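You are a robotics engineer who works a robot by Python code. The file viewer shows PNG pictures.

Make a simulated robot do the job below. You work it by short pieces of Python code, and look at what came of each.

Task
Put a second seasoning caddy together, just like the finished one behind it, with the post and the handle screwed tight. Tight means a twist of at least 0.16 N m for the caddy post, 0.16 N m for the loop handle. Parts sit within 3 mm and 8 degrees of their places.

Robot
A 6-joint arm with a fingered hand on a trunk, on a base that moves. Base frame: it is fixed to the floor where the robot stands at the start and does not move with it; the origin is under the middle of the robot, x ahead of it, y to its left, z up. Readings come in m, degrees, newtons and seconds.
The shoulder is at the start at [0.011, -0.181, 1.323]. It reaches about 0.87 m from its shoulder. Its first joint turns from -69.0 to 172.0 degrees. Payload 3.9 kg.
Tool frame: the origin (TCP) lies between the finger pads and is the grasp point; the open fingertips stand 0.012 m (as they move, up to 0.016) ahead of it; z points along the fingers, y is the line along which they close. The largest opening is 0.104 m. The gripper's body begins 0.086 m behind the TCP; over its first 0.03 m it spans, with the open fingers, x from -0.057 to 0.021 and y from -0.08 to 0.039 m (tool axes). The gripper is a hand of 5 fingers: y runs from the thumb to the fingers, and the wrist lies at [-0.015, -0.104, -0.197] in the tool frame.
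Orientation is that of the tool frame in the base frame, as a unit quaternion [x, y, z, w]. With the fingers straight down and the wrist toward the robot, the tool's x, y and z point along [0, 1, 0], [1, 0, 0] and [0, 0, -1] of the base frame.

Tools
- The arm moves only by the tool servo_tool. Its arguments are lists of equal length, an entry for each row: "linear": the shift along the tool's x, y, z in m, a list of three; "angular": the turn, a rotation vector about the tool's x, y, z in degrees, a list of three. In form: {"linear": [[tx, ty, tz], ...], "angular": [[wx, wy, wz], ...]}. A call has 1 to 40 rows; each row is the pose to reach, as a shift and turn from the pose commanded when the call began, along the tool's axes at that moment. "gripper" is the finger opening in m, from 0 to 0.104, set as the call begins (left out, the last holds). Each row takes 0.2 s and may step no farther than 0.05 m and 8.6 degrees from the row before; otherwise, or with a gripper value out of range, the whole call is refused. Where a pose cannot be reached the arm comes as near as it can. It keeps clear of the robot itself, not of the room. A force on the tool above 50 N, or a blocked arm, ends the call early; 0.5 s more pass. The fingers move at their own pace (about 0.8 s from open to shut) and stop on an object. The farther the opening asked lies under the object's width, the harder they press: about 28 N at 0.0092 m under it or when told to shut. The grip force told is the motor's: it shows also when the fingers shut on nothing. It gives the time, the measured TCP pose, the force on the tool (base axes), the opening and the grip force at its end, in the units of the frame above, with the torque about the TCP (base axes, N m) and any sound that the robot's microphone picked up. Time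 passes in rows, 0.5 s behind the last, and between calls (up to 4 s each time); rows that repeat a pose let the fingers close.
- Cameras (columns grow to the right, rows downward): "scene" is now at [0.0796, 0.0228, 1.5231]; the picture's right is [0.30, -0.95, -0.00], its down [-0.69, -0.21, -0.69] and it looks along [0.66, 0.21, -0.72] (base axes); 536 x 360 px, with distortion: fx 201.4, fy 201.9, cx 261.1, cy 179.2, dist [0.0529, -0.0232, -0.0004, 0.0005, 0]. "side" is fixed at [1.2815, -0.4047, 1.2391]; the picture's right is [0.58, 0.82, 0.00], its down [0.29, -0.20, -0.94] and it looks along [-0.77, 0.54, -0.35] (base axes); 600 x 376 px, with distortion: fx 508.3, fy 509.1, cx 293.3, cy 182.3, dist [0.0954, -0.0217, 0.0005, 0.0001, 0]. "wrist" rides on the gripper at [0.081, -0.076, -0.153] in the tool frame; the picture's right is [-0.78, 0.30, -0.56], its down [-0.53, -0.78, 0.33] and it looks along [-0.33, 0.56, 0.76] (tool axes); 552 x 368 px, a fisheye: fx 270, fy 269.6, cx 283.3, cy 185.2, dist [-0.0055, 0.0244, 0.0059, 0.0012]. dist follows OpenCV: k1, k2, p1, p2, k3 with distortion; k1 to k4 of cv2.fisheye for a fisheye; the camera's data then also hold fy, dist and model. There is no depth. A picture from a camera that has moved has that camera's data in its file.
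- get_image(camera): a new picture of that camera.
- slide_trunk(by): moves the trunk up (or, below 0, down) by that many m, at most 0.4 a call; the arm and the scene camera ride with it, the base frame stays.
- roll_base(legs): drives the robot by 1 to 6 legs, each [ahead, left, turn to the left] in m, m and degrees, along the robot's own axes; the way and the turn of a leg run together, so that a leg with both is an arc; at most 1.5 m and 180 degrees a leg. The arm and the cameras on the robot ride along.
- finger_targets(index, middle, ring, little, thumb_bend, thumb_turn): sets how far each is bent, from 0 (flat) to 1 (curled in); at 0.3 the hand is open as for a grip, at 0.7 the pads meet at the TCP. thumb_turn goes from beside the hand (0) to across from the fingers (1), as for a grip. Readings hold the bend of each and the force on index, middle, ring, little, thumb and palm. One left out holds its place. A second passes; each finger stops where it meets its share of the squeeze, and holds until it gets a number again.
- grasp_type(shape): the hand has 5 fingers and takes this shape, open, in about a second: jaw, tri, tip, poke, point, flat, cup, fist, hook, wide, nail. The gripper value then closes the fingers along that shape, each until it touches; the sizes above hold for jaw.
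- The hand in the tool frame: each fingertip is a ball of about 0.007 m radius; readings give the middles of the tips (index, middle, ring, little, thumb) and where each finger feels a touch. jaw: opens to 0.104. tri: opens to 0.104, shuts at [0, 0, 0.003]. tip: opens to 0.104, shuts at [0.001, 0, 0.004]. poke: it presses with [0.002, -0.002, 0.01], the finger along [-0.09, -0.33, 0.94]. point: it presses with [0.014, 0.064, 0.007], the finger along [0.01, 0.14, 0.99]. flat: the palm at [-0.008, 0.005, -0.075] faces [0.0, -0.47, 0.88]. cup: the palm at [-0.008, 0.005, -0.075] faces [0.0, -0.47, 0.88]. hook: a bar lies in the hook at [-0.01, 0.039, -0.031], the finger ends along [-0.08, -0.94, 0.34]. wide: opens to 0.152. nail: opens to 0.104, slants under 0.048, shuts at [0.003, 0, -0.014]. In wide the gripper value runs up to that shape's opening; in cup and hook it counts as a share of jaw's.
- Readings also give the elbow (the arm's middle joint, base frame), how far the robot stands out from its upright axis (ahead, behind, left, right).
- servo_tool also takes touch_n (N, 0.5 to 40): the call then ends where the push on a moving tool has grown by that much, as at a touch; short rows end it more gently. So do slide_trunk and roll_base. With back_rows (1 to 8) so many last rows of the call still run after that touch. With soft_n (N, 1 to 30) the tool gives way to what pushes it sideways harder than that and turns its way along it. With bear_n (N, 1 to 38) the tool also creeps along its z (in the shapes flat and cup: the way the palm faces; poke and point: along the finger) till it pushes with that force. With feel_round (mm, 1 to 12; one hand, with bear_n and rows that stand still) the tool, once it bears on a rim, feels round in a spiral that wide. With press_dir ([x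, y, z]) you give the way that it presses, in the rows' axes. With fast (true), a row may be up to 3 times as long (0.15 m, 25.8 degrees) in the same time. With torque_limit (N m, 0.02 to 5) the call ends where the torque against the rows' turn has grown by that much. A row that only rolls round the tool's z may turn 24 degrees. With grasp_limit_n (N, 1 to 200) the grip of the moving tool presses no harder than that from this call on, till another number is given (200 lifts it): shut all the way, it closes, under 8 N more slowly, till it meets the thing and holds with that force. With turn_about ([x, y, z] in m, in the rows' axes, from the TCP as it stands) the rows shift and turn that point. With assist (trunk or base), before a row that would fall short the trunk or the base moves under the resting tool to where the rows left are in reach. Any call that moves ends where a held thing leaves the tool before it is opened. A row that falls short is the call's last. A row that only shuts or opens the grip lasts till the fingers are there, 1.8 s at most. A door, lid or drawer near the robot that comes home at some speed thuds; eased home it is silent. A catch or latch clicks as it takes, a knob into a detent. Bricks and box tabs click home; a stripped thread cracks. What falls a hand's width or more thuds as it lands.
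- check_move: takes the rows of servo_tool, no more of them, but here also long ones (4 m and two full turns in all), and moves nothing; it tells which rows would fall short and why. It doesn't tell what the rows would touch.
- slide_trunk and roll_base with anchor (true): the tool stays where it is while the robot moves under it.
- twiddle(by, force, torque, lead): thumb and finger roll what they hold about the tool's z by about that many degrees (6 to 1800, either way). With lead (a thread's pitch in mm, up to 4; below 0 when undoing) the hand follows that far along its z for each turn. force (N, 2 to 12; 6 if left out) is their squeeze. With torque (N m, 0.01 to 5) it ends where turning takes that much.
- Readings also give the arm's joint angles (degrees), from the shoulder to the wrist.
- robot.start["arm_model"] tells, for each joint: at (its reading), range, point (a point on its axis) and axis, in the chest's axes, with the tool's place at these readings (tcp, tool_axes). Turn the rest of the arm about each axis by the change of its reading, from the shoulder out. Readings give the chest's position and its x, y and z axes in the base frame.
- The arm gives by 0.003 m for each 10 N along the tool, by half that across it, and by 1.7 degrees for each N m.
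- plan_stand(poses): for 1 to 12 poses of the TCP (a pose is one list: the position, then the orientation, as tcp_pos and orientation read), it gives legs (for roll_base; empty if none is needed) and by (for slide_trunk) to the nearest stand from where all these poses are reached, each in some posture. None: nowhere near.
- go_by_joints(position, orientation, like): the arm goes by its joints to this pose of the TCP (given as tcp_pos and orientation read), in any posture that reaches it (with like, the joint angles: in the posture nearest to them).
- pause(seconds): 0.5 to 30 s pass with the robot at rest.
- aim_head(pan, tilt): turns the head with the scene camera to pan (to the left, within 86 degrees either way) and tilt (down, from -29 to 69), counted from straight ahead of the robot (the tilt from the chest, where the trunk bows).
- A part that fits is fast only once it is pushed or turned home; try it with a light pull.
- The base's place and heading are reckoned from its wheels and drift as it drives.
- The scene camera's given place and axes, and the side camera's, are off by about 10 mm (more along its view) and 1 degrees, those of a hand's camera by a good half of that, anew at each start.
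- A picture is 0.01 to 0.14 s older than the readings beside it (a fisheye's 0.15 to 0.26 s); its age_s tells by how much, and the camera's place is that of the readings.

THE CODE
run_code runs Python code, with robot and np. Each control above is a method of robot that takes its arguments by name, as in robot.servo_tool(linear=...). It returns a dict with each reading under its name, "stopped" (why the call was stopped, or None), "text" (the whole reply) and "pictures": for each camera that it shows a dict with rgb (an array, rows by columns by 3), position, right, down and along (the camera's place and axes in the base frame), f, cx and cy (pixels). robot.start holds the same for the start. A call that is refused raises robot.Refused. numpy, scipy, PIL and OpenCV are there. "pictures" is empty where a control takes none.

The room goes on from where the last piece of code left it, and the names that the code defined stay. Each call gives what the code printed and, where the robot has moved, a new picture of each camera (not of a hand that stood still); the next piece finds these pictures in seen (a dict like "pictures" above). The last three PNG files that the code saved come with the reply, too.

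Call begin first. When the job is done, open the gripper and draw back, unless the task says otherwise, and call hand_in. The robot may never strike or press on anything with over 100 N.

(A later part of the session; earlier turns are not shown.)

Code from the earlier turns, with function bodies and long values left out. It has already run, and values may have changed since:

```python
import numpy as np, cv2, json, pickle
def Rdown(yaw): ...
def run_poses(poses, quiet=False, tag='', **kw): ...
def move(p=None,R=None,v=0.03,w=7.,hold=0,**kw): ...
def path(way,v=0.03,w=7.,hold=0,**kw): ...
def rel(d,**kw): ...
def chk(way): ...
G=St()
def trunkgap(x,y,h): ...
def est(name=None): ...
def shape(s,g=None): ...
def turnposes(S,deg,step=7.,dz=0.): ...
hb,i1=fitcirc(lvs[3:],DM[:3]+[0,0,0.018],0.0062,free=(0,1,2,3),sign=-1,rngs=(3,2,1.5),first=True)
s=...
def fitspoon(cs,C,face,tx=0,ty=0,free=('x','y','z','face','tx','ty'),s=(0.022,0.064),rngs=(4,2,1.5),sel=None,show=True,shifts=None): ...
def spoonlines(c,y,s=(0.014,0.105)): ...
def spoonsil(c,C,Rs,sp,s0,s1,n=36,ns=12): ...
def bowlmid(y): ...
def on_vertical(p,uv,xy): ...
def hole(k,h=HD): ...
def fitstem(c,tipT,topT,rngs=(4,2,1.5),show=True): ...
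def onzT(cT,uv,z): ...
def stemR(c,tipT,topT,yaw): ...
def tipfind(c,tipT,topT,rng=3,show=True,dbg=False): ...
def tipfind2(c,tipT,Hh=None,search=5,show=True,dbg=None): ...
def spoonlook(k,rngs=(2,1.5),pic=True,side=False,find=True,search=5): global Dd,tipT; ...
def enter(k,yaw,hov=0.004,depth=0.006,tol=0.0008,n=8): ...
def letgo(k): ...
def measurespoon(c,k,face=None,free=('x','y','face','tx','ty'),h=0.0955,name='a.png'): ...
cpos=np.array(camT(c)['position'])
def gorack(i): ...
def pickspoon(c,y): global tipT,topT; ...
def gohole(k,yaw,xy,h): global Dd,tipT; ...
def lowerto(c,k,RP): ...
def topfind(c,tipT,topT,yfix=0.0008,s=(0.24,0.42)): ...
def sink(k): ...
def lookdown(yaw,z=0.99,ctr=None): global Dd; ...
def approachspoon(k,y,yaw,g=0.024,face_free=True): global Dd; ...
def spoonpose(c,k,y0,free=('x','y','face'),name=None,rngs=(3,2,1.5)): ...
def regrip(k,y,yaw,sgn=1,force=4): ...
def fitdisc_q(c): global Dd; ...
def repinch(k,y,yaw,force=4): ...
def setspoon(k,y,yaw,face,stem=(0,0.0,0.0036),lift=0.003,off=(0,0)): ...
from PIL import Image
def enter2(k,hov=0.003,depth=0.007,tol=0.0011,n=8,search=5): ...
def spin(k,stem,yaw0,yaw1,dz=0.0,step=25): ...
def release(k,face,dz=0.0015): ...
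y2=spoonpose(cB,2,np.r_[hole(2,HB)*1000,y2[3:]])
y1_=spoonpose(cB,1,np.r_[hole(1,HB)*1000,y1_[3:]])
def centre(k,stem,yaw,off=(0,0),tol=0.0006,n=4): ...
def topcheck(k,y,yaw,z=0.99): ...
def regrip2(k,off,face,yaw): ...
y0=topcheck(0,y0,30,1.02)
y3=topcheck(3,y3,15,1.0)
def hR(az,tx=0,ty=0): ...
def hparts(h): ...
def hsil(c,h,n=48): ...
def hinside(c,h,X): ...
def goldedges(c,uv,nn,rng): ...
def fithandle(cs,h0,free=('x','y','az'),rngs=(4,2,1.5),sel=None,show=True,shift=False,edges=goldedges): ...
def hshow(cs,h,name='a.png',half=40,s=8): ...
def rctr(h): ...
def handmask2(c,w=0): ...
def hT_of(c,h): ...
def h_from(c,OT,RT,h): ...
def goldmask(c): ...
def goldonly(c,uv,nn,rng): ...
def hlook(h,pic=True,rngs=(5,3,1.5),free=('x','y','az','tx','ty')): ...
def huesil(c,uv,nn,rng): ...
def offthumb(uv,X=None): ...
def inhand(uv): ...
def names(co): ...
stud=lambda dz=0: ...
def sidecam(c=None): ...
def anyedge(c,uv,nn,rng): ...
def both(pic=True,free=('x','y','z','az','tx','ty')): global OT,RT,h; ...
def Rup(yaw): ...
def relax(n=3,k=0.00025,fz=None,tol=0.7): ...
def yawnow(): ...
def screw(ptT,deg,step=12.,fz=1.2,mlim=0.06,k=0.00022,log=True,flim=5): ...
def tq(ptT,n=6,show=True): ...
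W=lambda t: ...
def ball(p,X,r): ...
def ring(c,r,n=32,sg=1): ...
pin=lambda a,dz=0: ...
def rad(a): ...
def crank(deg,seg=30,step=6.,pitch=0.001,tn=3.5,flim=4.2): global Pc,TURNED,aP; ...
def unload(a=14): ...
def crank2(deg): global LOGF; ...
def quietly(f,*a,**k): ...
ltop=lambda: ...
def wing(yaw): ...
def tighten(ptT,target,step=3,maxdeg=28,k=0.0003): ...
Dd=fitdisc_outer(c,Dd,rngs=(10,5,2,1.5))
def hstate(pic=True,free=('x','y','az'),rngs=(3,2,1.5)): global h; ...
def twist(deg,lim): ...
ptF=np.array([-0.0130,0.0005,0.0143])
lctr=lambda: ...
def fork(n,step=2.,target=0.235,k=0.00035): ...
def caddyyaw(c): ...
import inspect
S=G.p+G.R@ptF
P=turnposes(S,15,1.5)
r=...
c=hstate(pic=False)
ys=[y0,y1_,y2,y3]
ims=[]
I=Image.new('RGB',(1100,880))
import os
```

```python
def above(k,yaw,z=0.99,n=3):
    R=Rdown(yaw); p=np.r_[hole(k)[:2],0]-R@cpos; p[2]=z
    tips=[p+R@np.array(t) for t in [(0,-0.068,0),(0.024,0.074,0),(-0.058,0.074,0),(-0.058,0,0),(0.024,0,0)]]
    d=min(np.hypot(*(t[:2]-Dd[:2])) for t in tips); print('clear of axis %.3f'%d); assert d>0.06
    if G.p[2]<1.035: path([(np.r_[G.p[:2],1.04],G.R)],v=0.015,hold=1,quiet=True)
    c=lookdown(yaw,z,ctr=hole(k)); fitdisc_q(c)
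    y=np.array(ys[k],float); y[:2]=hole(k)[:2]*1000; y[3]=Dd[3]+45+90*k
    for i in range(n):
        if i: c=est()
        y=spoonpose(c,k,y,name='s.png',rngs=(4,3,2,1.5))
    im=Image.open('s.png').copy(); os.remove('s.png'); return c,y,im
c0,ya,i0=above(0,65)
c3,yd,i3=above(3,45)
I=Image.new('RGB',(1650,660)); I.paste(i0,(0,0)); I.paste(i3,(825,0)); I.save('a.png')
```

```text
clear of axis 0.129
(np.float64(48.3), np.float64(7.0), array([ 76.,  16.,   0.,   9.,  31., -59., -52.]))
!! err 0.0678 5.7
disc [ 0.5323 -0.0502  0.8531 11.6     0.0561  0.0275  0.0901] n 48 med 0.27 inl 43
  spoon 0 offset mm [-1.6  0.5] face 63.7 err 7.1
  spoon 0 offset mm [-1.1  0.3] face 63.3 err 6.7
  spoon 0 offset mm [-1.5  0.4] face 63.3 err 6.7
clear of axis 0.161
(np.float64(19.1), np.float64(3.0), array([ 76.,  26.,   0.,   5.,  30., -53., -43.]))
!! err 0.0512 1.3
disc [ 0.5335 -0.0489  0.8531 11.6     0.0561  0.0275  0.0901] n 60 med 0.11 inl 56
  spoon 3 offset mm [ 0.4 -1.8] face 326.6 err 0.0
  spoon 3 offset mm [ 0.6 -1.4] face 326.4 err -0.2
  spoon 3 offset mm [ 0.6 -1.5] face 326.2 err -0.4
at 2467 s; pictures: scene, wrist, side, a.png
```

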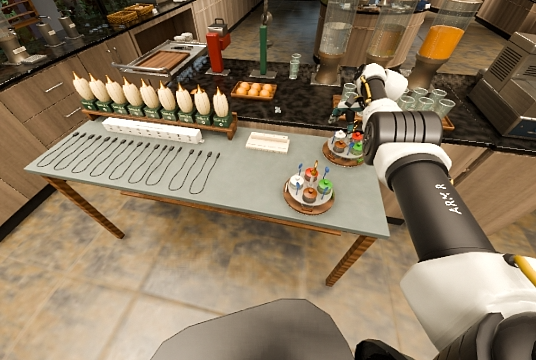

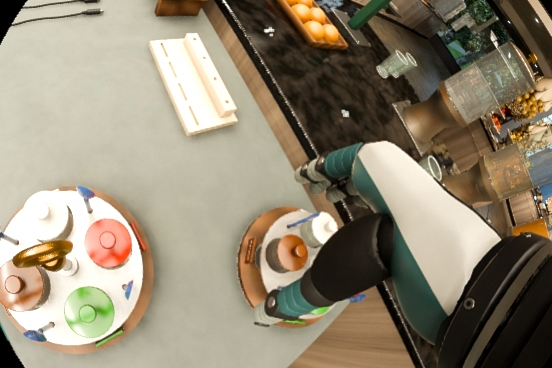

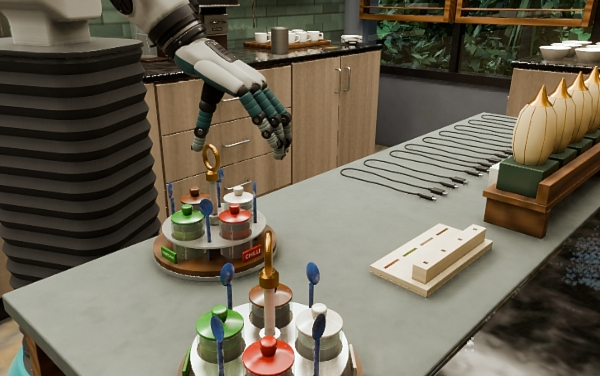

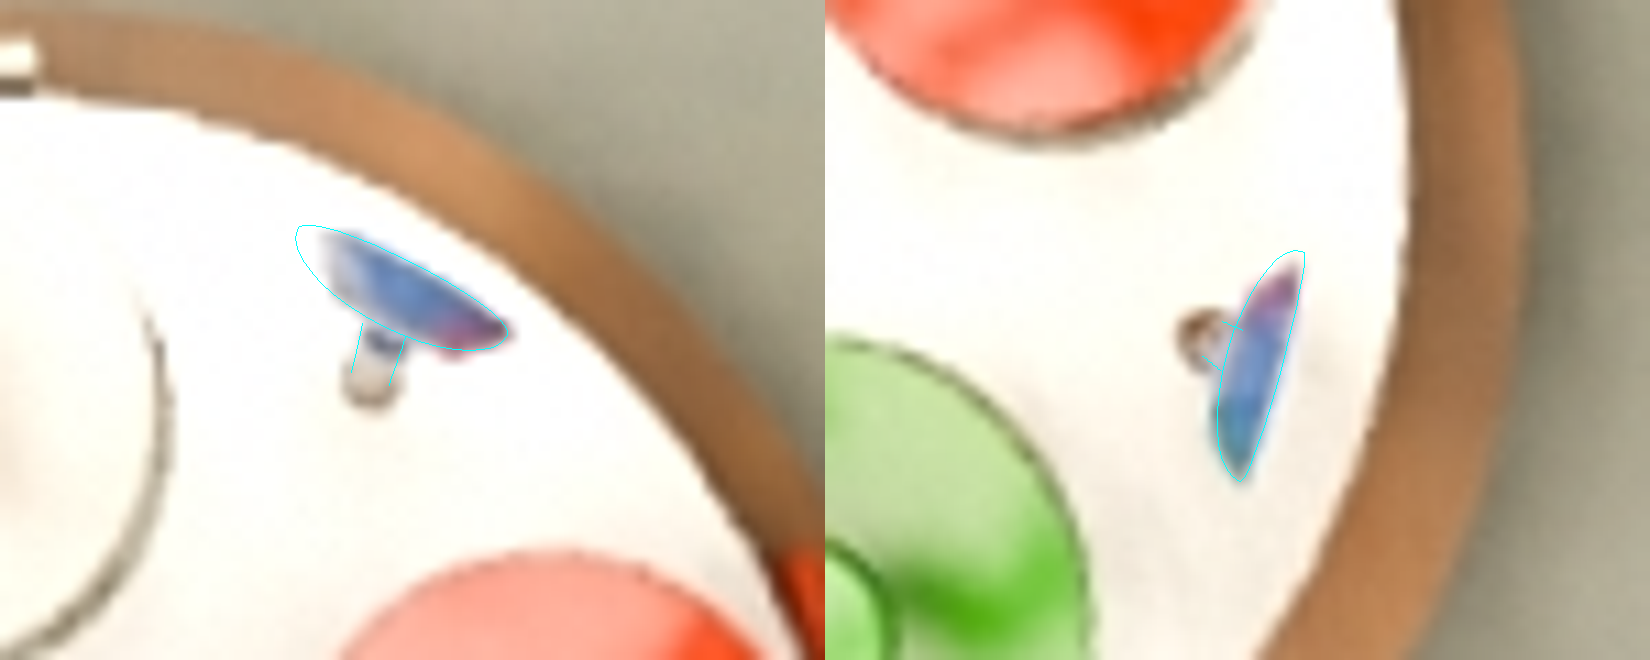

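```python
r=robot.pause(seconds=0.5); print(r['tcp_pos'],G.p,r['mean force'])
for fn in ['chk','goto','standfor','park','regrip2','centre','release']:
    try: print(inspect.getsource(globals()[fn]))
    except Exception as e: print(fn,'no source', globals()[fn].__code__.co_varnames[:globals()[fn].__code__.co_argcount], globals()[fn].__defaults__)
for k in range(3):
    for yaw in (-20,0,20,40,60,80,100,120):
        R=Rdown(yaw); p=np.r_[hole(k)[:2],0]-R@cpos; p[2]=1.0
        print(k,yaw,p.round(3),chk([(p,R)]))
```

```text
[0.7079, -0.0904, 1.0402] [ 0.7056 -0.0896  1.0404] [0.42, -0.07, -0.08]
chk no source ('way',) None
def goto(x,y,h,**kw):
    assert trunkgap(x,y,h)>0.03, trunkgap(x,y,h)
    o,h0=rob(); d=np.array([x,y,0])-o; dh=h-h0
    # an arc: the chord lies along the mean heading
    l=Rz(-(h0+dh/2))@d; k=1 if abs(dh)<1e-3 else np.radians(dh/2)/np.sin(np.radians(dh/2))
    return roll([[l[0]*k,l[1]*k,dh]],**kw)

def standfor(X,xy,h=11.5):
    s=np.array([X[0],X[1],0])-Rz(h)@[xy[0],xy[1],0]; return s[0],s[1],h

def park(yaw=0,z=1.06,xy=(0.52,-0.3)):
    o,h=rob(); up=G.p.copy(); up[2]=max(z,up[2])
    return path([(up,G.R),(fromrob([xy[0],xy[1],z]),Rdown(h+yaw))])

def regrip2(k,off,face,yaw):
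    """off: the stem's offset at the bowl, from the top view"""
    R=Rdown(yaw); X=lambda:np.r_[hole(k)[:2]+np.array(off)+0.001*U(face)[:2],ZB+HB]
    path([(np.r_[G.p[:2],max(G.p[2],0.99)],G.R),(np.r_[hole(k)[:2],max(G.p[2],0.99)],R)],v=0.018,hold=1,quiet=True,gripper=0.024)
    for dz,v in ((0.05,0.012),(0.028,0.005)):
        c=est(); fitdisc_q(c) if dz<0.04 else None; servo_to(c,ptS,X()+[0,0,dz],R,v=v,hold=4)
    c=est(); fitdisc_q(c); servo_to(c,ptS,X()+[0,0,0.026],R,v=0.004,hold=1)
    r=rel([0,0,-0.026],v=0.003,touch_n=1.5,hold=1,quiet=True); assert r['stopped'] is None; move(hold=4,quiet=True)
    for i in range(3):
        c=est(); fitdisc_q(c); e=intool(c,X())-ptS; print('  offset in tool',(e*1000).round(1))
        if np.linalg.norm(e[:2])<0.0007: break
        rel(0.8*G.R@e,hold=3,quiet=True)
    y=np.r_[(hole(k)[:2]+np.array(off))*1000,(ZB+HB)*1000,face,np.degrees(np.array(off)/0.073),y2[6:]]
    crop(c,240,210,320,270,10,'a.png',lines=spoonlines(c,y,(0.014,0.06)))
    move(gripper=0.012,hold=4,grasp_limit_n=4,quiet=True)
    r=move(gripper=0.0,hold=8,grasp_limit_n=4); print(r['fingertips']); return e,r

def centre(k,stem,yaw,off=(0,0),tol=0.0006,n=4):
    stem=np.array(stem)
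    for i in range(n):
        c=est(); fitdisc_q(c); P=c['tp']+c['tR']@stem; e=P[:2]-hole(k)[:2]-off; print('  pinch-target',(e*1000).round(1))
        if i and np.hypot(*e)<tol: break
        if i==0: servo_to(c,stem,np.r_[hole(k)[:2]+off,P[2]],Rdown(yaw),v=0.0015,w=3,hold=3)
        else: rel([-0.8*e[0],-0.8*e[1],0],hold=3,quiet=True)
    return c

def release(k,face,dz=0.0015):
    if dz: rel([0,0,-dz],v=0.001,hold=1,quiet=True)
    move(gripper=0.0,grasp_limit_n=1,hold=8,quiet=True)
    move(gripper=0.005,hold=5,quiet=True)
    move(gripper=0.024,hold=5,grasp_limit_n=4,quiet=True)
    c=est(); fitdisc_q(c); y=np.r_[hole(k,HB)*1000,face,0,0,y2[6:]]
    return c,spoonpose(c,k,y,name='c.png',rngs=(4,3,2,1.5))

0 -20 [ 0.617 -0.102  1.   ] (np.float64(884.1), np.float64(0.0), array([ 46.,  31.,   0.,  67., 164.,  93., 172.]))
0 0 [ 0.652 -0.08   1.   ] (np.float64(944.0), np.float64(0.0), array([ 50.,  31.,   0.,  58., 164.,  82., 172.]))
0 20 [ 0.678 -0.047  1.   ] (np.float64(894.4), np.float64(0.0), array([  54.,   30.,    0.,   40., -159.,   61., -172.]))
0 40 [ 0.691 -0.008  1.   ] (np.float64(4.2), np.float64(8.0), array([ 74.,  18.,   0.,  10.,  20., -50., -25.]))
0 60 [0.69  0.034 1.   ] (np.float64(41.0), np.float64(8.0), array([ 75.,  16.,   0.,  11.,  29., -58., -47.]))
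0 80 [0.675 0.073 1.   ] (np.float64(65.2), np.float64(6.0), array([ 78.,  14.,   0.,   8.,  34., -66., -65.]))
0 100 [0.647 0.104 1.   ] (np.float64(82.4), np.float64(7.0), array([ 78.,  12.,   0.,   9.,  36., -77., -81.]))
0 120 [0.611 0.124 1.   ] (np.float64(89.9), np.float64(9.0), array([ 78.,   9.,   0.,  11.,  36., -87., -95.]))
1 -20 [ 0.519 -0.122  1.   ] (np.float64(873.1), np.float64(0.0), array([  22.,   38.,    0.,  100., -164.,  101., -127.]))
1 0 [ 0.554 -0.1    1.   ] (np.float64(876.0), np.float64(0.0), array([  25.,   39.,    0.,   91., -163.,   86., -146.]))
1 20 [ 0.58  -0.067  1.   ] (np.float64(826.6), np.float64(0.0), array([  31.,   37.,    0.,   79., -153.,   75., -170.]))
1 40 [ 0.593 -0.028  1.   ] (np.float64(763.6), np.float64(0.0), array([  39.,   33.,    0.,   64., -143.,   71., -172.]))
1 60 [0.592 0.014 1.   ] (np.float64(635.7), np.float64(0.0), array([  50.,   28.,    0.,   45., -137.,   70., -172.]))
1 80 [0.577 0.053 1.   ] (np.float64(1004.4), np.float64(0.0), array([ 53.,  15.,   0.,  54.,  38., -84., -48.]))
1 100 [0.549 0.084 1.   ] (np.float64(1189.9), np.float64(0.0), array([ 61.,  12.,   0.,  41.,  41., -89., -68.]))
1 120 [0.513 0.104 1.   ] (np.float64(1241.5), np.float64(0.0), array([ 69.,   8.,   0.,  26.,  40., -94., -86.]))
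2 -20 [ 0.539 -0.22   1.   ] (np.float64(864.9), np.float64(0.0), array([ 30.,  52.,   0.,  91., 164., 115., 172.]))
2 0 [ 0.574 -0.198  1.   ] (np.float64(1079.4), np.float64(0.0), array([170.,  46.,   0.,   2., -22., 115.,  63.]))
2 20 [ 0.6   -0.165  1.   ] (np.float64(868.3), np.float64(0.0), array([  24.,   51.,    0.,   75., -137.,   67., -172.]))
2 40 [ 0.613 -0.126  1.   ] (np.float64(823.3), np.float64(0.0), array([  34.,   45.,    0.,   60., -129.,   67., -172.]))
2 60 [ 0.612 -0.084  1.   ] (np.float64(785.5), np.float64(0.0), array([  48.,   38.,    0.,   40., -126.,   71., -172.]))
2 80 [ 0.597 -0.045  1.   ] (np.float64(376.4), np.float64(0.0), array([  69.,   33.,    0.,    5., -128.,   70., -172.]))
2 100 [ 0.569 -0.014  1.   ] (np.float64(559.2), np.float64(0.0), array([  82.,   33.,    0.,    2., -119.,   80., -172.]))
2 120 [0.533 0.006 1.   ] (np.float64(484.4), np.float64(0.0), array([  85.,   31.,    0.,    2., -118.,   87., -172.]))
at 2467 s; pictures: scene, wrist, side
```

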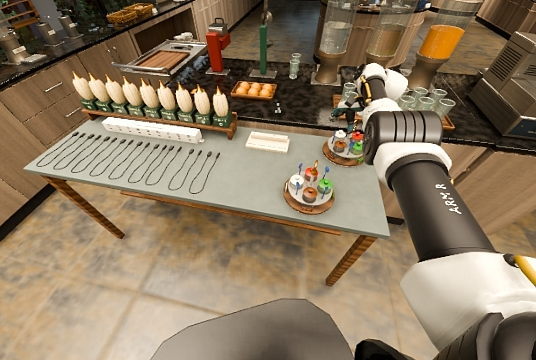

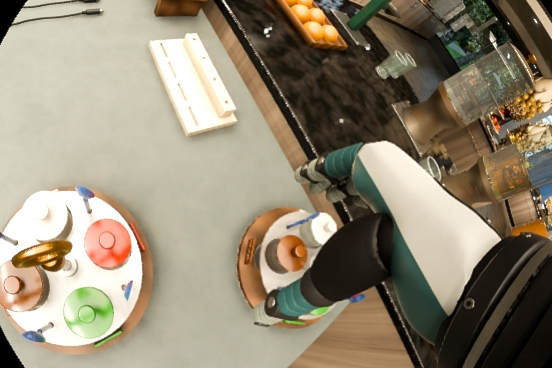

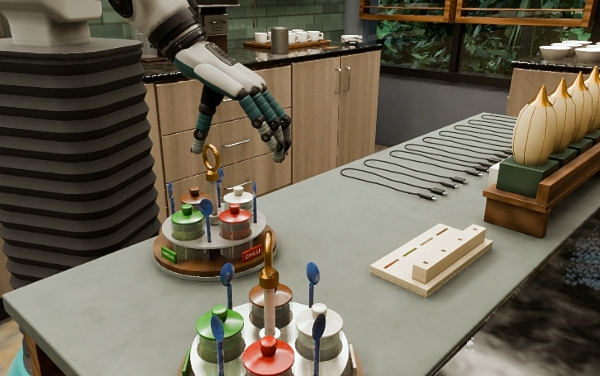

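```python
move(np.array([0.68,-0.10,1.055]),G.R,v=0.008,hold=2,quiet=True); print(G.last['joint angles'],G.last['tcp_pos'])
move(np.array([0.63,-0.07,1.06]),Rdown(50),v=0.012,hold=3,quiet=True); print(G.last['joint angles'],G.last['tcp_pos'])
for k in range(3):
    for yaw in (10,25,40,60,80,100):
        R=Rdown(yaw); p=np.r_[hole(k)[:2],0]-R@cpos; p[2]=1.0
        print(k,yaw,p.round(3),chk([(p,R)]))
print(trunkgap(-0.114,-0.114,38.1),trunkgap(-0.05,-0.06,38.1),trunkgap(-0.03,-0.04,38.1))
```

```text
[56.0, 29.3, 0.0, 53.0, 32.9, -77.5, -25.5] [0.6806, -0.0997, 1.0552]
[46.5, 28.2, 0.0, 72.0, 34.9, -85.0, -18.5] [0.6279, -0.0709, 1.0605]
0 10 [ 0.667 -0.065  1.   ] (np.float64(0.1), np.float64(35.0), array([ 48.,  18.,   0.,  56.,   1., -70.,  18.]))
0 25 [ 0.683 -0.038  1.   ] (np.float64(0.1), np.float64(37.0), array([ 56.,  18.,   0.,  43.,  11., -63.,  -1.]))
0 40 [ 0.691 -0.008  1.   ] (np.float64(4.5), np.float64(8.0), array([ 75.,  17.,   0.,  10.,  19., -50., -25.]))
0 60 [0.69  0.034 1.   ] (np.float64(37.7), np.float64(29.0), array([ 65.,  16.,   0.,  31.,  29., -67., -40.]))
0 80 [0.675 0.073 1.   ] (np.float64(63.8), np.float64(28.0), array([ 67.,  15.,   0.,  30.,  34., -75., -58.]))
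0 100 [0.647 0.104 1.   ] (np.float64(83.0), np.float64(22.0), array([ 71.,  12.,   0.,  25.,  36., -83., -75.]))
1 10 [ 0.569 -0.085  1.   ] (np.float64(0.1), np.float64(30.0), array([ 28.,  20.,   0.,  90.,   3., -85.,  25.]))
1 25 [ 0.585 -0.058  1.   ] (np.float64(0.1), np.float64(32.0), array([ 33.,  20.,   0.,  85.,  13., -81.,  10.]))
1 40 [ 0.593 -0.028  1.   ] (np.float64(0.0), np.float64(32.0), array([ 38.,  20.,   0.,  78.,  21., -79.,  -6.]))
1 60 [0.592 0.014 1.   ] (np.float64(0.0), np.float64(32.0), array([ 46.,  18.,   0.,  67.,  31., -80., -27.]))
1 80 [0.577 0.053 1.   ] (np.float64(0.0), np.float64(30.0), array([ 54.,  15.,   0.,  54.,  37., -84., -48.]))
1 100 [0.549 0.084 1.   ] (np.float64(0.1), np.float64(25.0), array([ 62.,  12.,   0.,  40.,  40., -89., -68.]))
2 10 [ 0.589 -0.183  1.   ] (np.float64(0.0), np.float64(32.0), array([ 20.,  38.,   0.,  94.,  21., -80.,  28.]))
2 25 [ 0.605 -0.156  1.   ] (np.float64(0.0), np.float64(32.0), array([ 25.,  37.,   0.,  87.,  29., -76.,  11.]))
2 40 [ 0.613 -0.126  1.   ] (np.float64(0.0), np.float64(33.0), array([ 32.,  34.,   0.,  80.,  36., -76.,  -8.]))
2 60 [ 0.612 -0.084  1.   ] (np.float64(0.0), np.float64(32.0), array([ 41.,  31.,   0.,  69.,  44., -81., -31.]))
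2 80 [ 0.597 -0.045  1.   ] (np.float64(0.1), np.float64(28.0), array([ 49.,  26.,   0.,  59.,  48., -87., -51.]))
2 100 [ 0.569 -0.014  1.   ] (np.float64(0.1), np.float64(19.0), array([ 55.,  22.,   0.,  50.,  49., -96., -69.]))
0.34047488990610164 0.26699384035183993 0.24340798757107937
at 2470 s; pictures: scene, wrist, side
```

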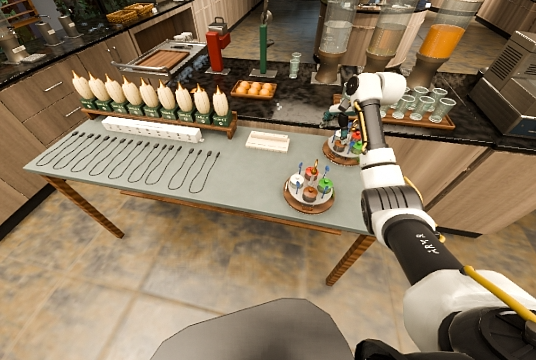

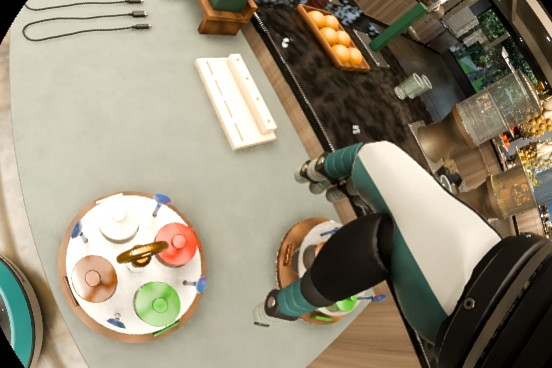

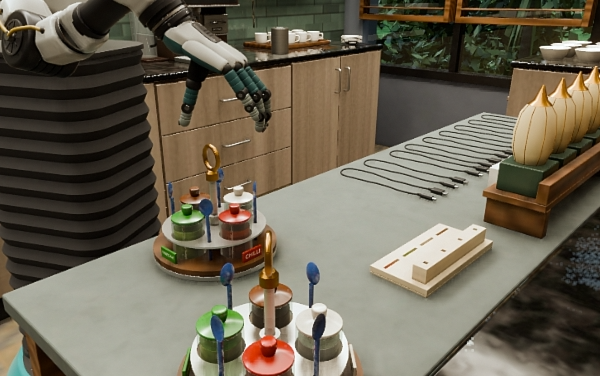

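```python
c0,ya,i0=above(0,22,z=1.0)
c2,yc,i2=above(2,30,z=1.0)
c1,yb,i1=above(1,88,z=1.0)
I=Image.new('RGB',(1650,1320)); I.paste(i0,(0,0)); I.paste(i1,(825,0)); I.paste(i2,(0,660)); I.paste(i3,(825,660)); I.save('a.png')
```

```text
clear of axis 0.086
(np.float64(0.1), np.float64(37.0), array([ 55.,  18.,   0.,  46.,   9., -64.,   3.]))
disc [ 0.5335 -0.0483  0.8531 11.6     0.0561  0.0275  0.0901] n 49 med 0.13 inl 48
  spoon 0 offset mm [-1.2  0.1] face 60.5 err 3.9
  spoon 0 offset mm [-1.8  0.4] face 60.4 err 3.8
  spoon 0 offset mm [-2.   0.5] face 59.8 err 3.2
clear of axis 0.099
(np.float64(0.0), np.float64(38.0), array([ 27.,  36.,   0.,  85.,  32., -76.,   4.]))
disc [ 0.5335 -0.0493  0.8531 11.6     0.0561  0.0275  0.0901] n 68 med 0.14 inl 65
  spoon 2 offset mm [-2.2  2. ] face 235.2 err -1.4
  spoon 2 offset mm [-2.2  2. ] face 235.0 err -1.6
  spoon 2 offset mm [-2.2  2. ] face 235.0 err -1.6
clear of axis 0.057
Traceback (most recent call last):
  File "code296", line 3, in <module>
    c1,yb,i1=above(1,88,z=1.0)
             ~~~~~^^^^^^^^^^^^
  File "code293", line 4, in above
    d=min(np.hypot(*(t[:2]-Dd[:2])) for t in tips); print('clear of axis %.3f'%d); assert d>0.06
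                                                                                          ^^^^^^
AssertionError
at 2478 s; pictures: scene, wrist, side, a.png
```

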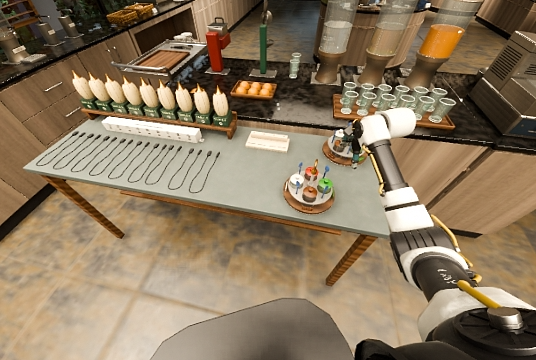

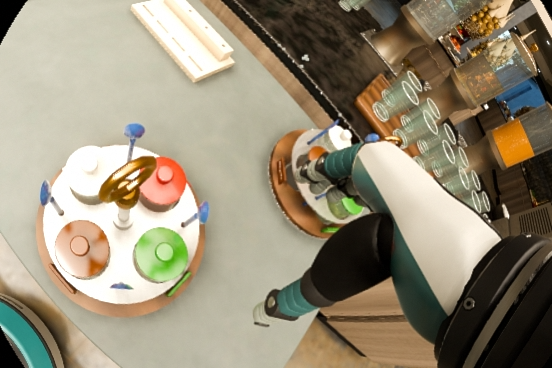

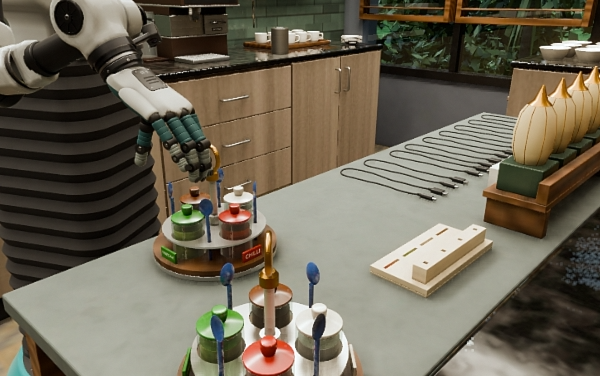

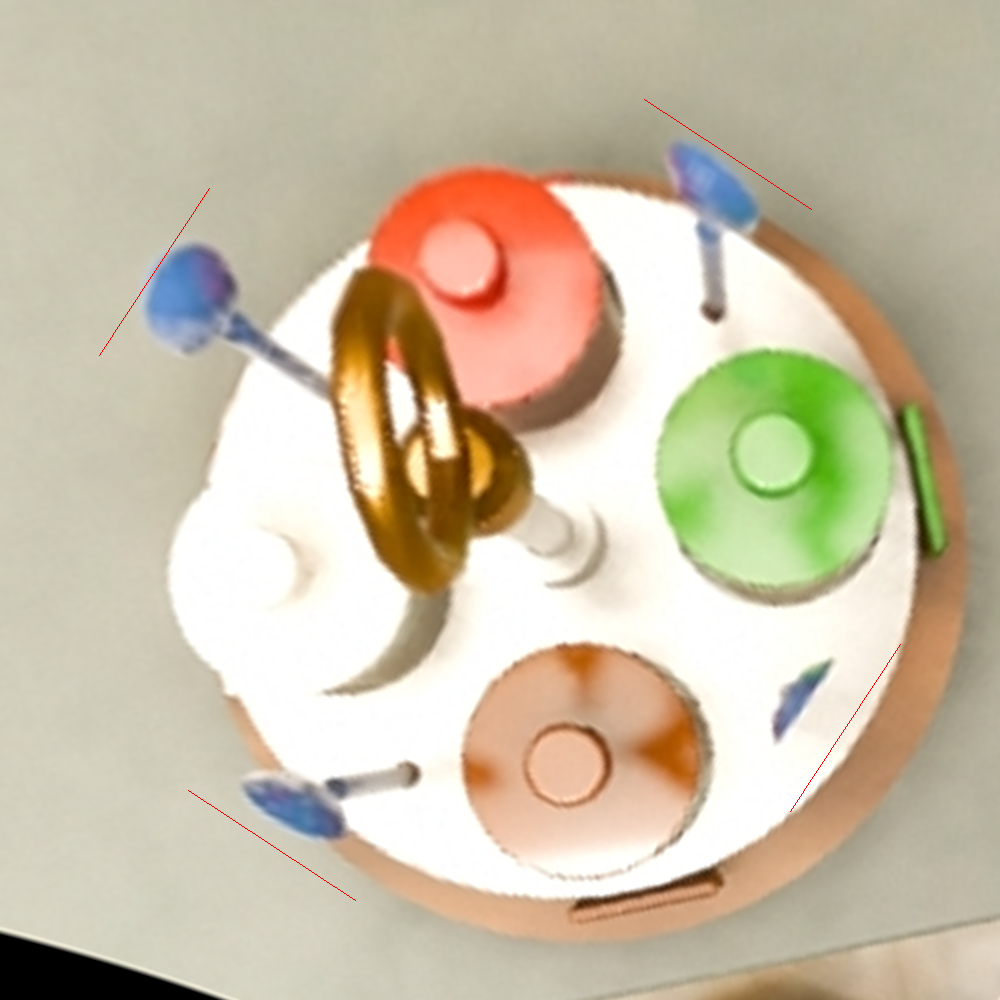

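```python
c1,yb,i1=above(1,100,z=1.005)
I=Image.new('RGB',(1650,1320)); I.paste(i0,(0,0)); I.paste(i1,(825,0)); I.paste(i2,(0,660)); I.paste(i3,(825,660)); I.save('b.png')
```

```text
clear of axis 0.072
(np.float64(0.1), np.float64(24.0), array([ 62.,  12.,   0.,  41.,  40., -89., -67.]))
disc [ 0.5336 -0.0503  0.8531 11.6     0.0561  0.0275  0.0901] n 46 med 0.08 inl 45
  spoon 1 offset mm [0.9 0.7] face 143.1 err -3.5
  spoon 1 offset mm [1.  0.9] face 143.3 err -3.3
  spoon 1 offset mm [0.9 0.8] face 143.7 err -2.9
at 2484 s; pictures: scene, wrist, side, a.png, b.png
```

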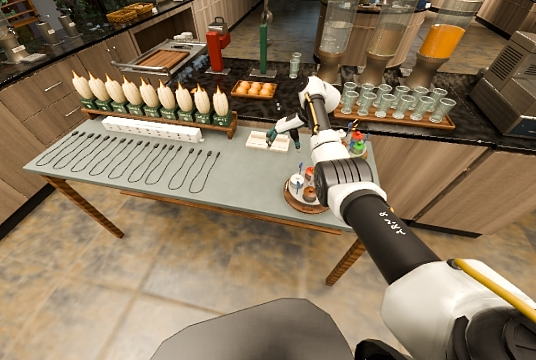

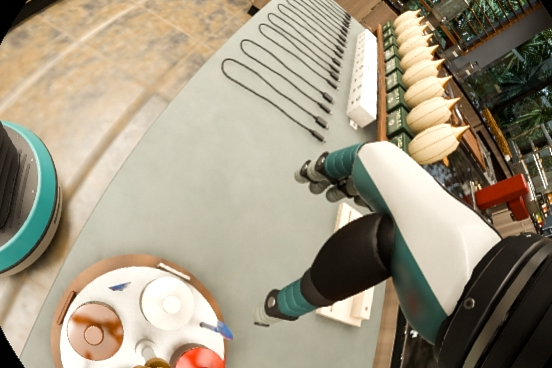

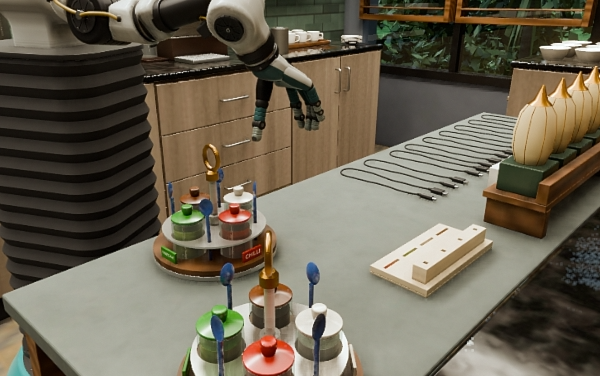

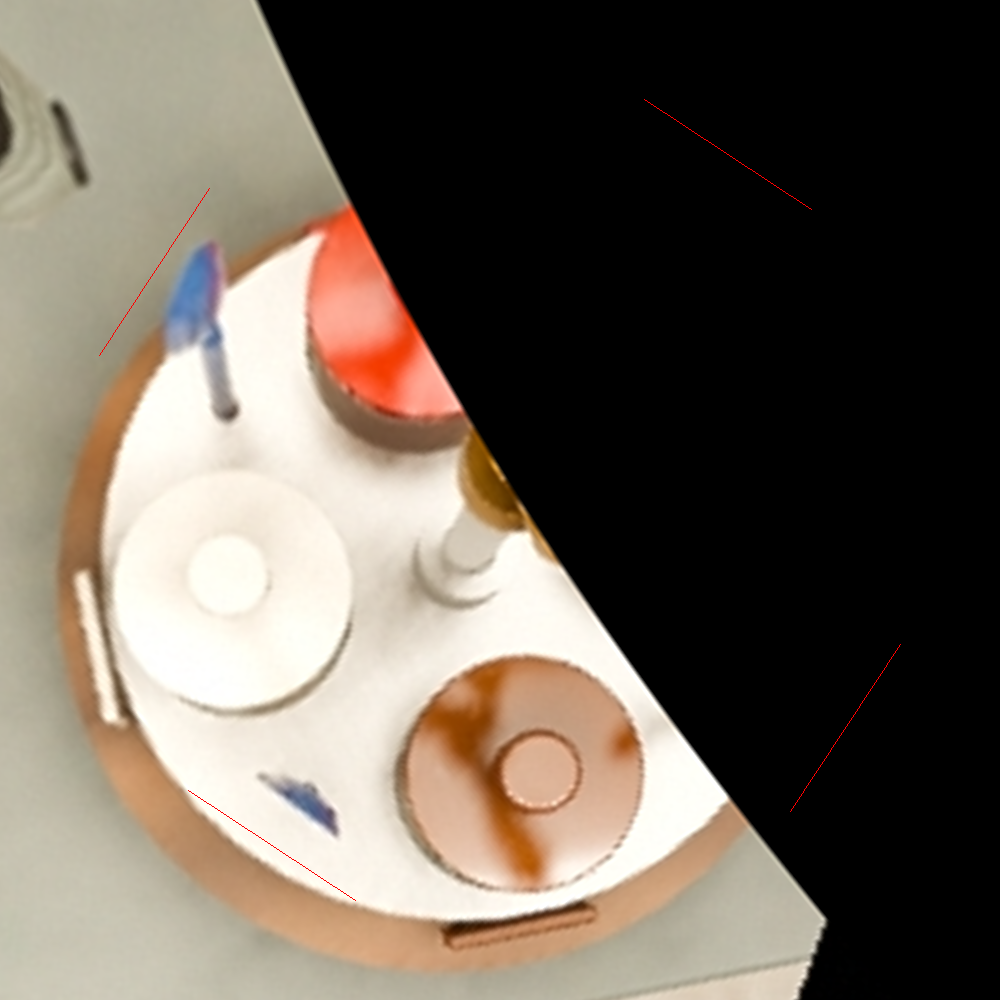

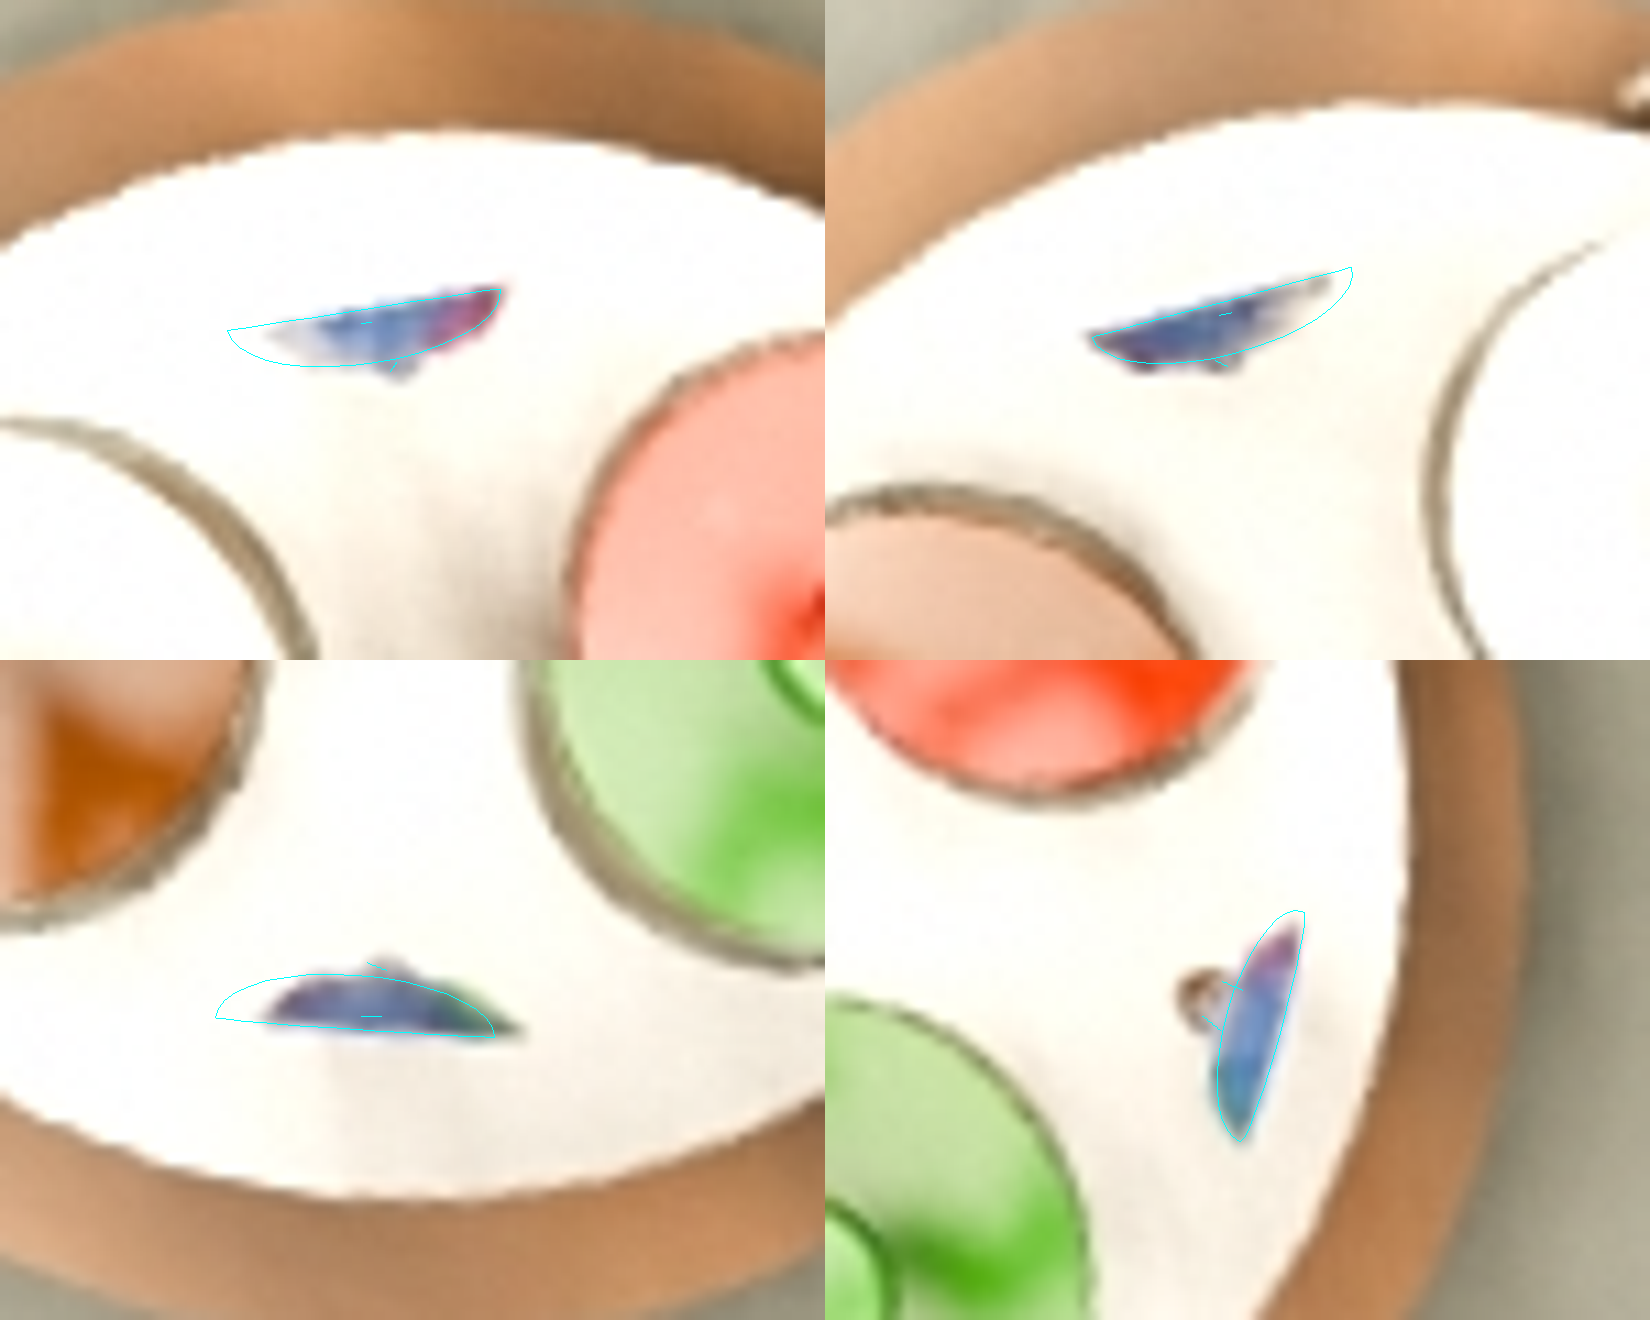

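```python
path([(np.r_[G.p[:2],1.10],G.R)],v=0.015,hold=1,quiet=True,gripper=0.104)
way=[(np.array([0.50,-0.10,1.12]),Rdown(60)),(np.array([0.40,-0.27,1.12]),Rdown(25))]
print(chk(way[:1]),chk(way))
e,m,j=chk(way)
if e<2 and m>10:
    path(way,v=0.02,hold=4,quiet=True)
print(G.last['tcp_pos'],G.last['gripper_width'],G.last['mean force'])
s=robot.get_image(camera='side')['pictures']['side']['rgb']
Image.fromarray(s[130:376,130:390]).resize((1040,984),Image.BICUBIC).save('a.png')
```

```text
(np.float64(0.1), np.float64(11.0), array([ 27.,  47.,   0., 111.,  59., -93.,  -1.])) (np.float64(141.7), np.float64(0.0), array([   6.,   69.,    0.,  144.,   64., -102.,   54.]))
Traceback (most recent call last):
  File "code298", line 7, in <module>
    print(G.last['tcp_pos'],G.last['gripper_width'],G.last['mean force'])
                                                    ~~~~~~^^^^^^^^^^^^^^
KeyError: 'mean force'
at 2486 s; pictures: scene, wrist, side
```

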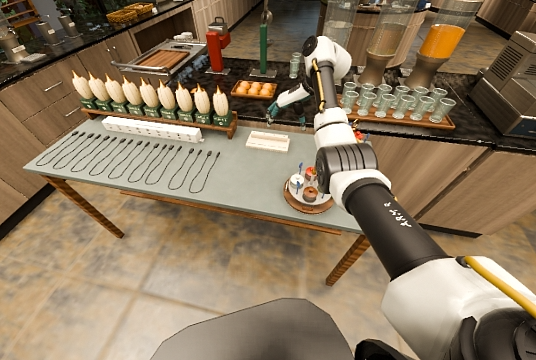

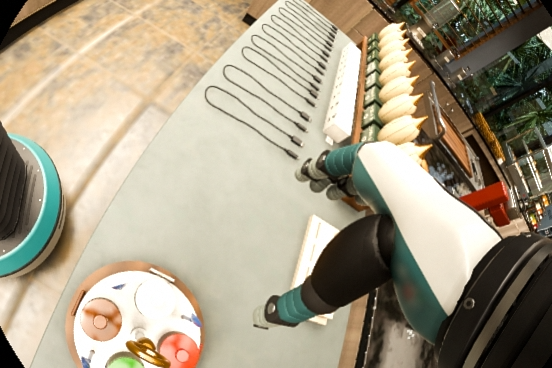

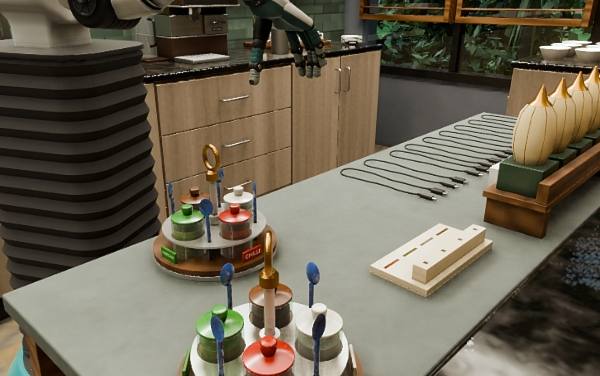

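```python
best=None
for p,yw in [((0.38,0.12,1.12),70),((0.42,0.10,1.12),70),((0.45,0.12,1.12),70),((0.52,-0.30,1.12),20)]:
    way=[(np.array(p),Rdown(yw))]; e,m,j=chk(way); print(p,e,m,j)
    if best is None and e<1 and m>12: best=way
if best: path(best,v=0.02,hold=4,quiet=True)
r=robot.pause(seconds=1); print(r['tcp_pos'],r['gripper_width'],r['mean force'],r['finger forces'])
s=robot.get_image(camera='side')['pictures']['side']['rgb']
Image.fromarray(s[130:376,130:390]).resize((1040,984),Image.BICUBIC).save('a.png')
```

```text
(0.38, 0.12, 1.12) 0.1 1.0 [  40.  -11.    0.  107.    9. -114.  -22.]
(0.42, 0.1, 1.12) 0.1 3.0 [  42.   -2.    0.  103.   18. -112.  -19.]
(0.45, 0.12, 1.12) 0.1 9.0 [  47.   -1.    0.   94.   18. -106.  -21.]
(0.52, -0.3, 1.12) 125.4 12.0 [  3.  78.   0. 118.  64. -74.  41.]
[0.5481, 0.084, 1.0996] 0.0945 [-0.35, -0.07, 0.26] [0.1, 0.0, 0.0, 0.0, 0.0, 0.0]
at 2490 s; pictures: scene, wrist, side, a.png
```

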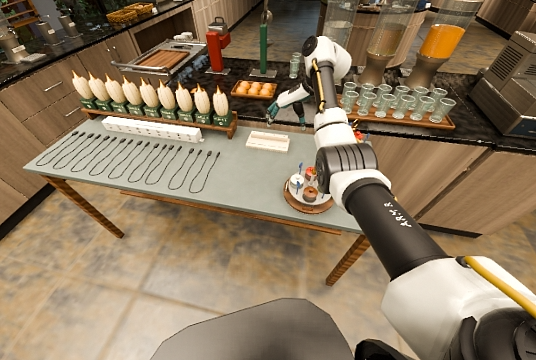

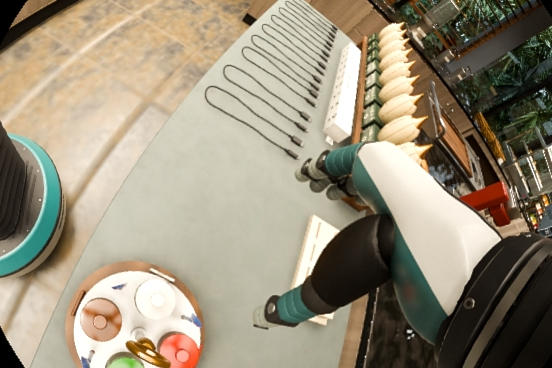

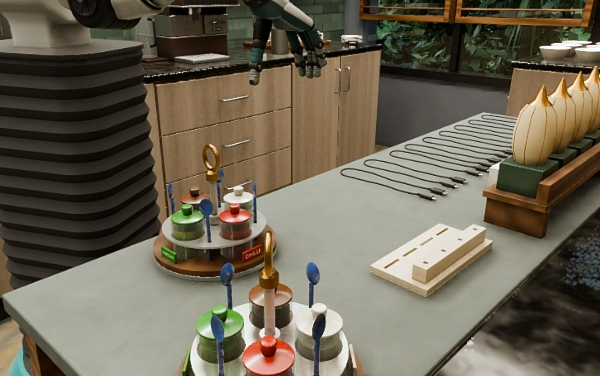

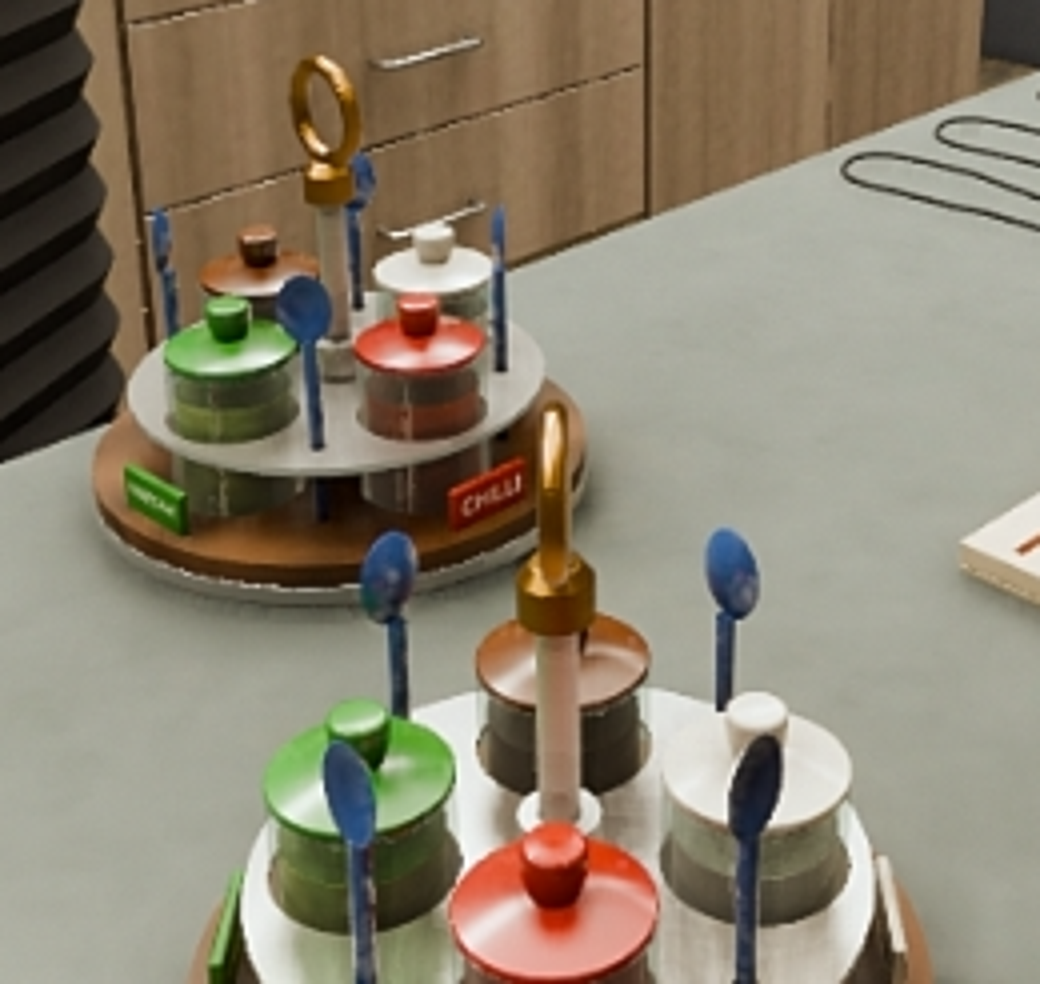

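```python
path([(np.array([0.48,0.11,1.11]),Rdown(75))],v=0.02,hold=3,quiet=True,gripper=0.104,grasp_limit_n=200)
r=robot.roll_base(legs=[[-0.2,0,0]]); print(r['text'])
```

```text
clock: 2495.5
tcp_pos: [0.3167, -0.0144, 1.1114]
orientation: [0.13, 0.991, 0.002, -0.001]
contact_force: [0.6, -0.6, -0.2]
moment: [0.0, 0.0, 0.01]
gripper_width: 0.0945
grip_force: 0.0
shape: jaw
bend: [0.31, 0.3, 0.3, 0.32, 0.35, 0.97]
finger forces: [0.0, 0.0, 0.0, 0.0, 0.0, 0.0]
fingertips: [[0.006, 0.0589, 0.0028], [-0.0108, 0.0594, 0.0044], [-0.0271, 0.0593, 0.0015], [-0.0431, 0.057, -0.019], [-0.0001, -0.0586, 0.0009]]
joint angles: [48.8, 3.7, 0.0, 87.6, 25.7, -104.0, -25.5]
elbow: [0.0688, -0.2244, 1.1274]
trunk travel left (down, up): [-0.426, 0.032]
robot x, y, heading: [-0.2708, -0.2383, 37.8]
stands out: [0.683, 0.313, 0.284, 0.312]
chest position: [-0.2931, -0.2576, 1.3235]
chest axes: [[0.7866, 0.6175, -0.0043], [-0.6175, 0.7866, 0.0021], [0.0047, 0.001, 1.0]]
head pan, tilt: [-14.9, 48.1]
at 2496 s; pictures: scene, wrist, side
```

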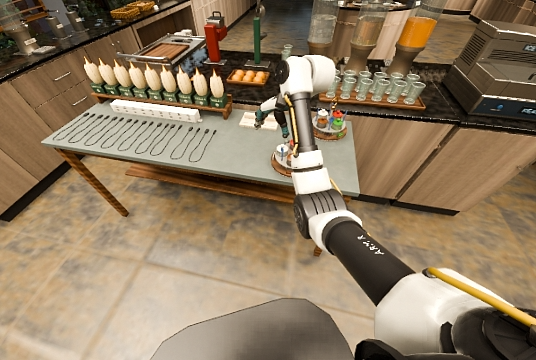

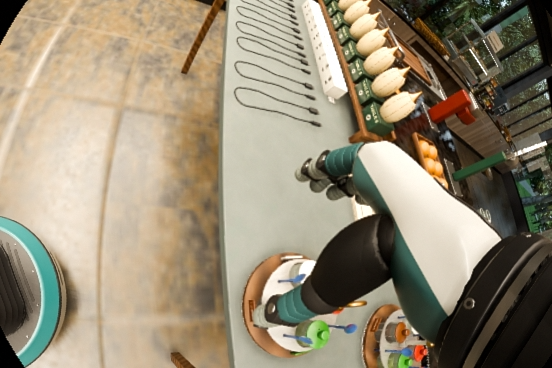

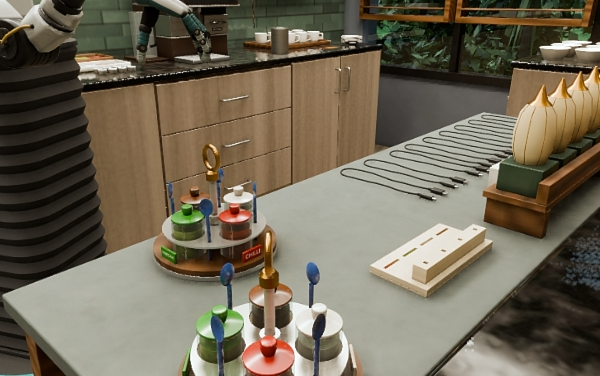

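Request:
hand_in()

```text
Handed in.
```

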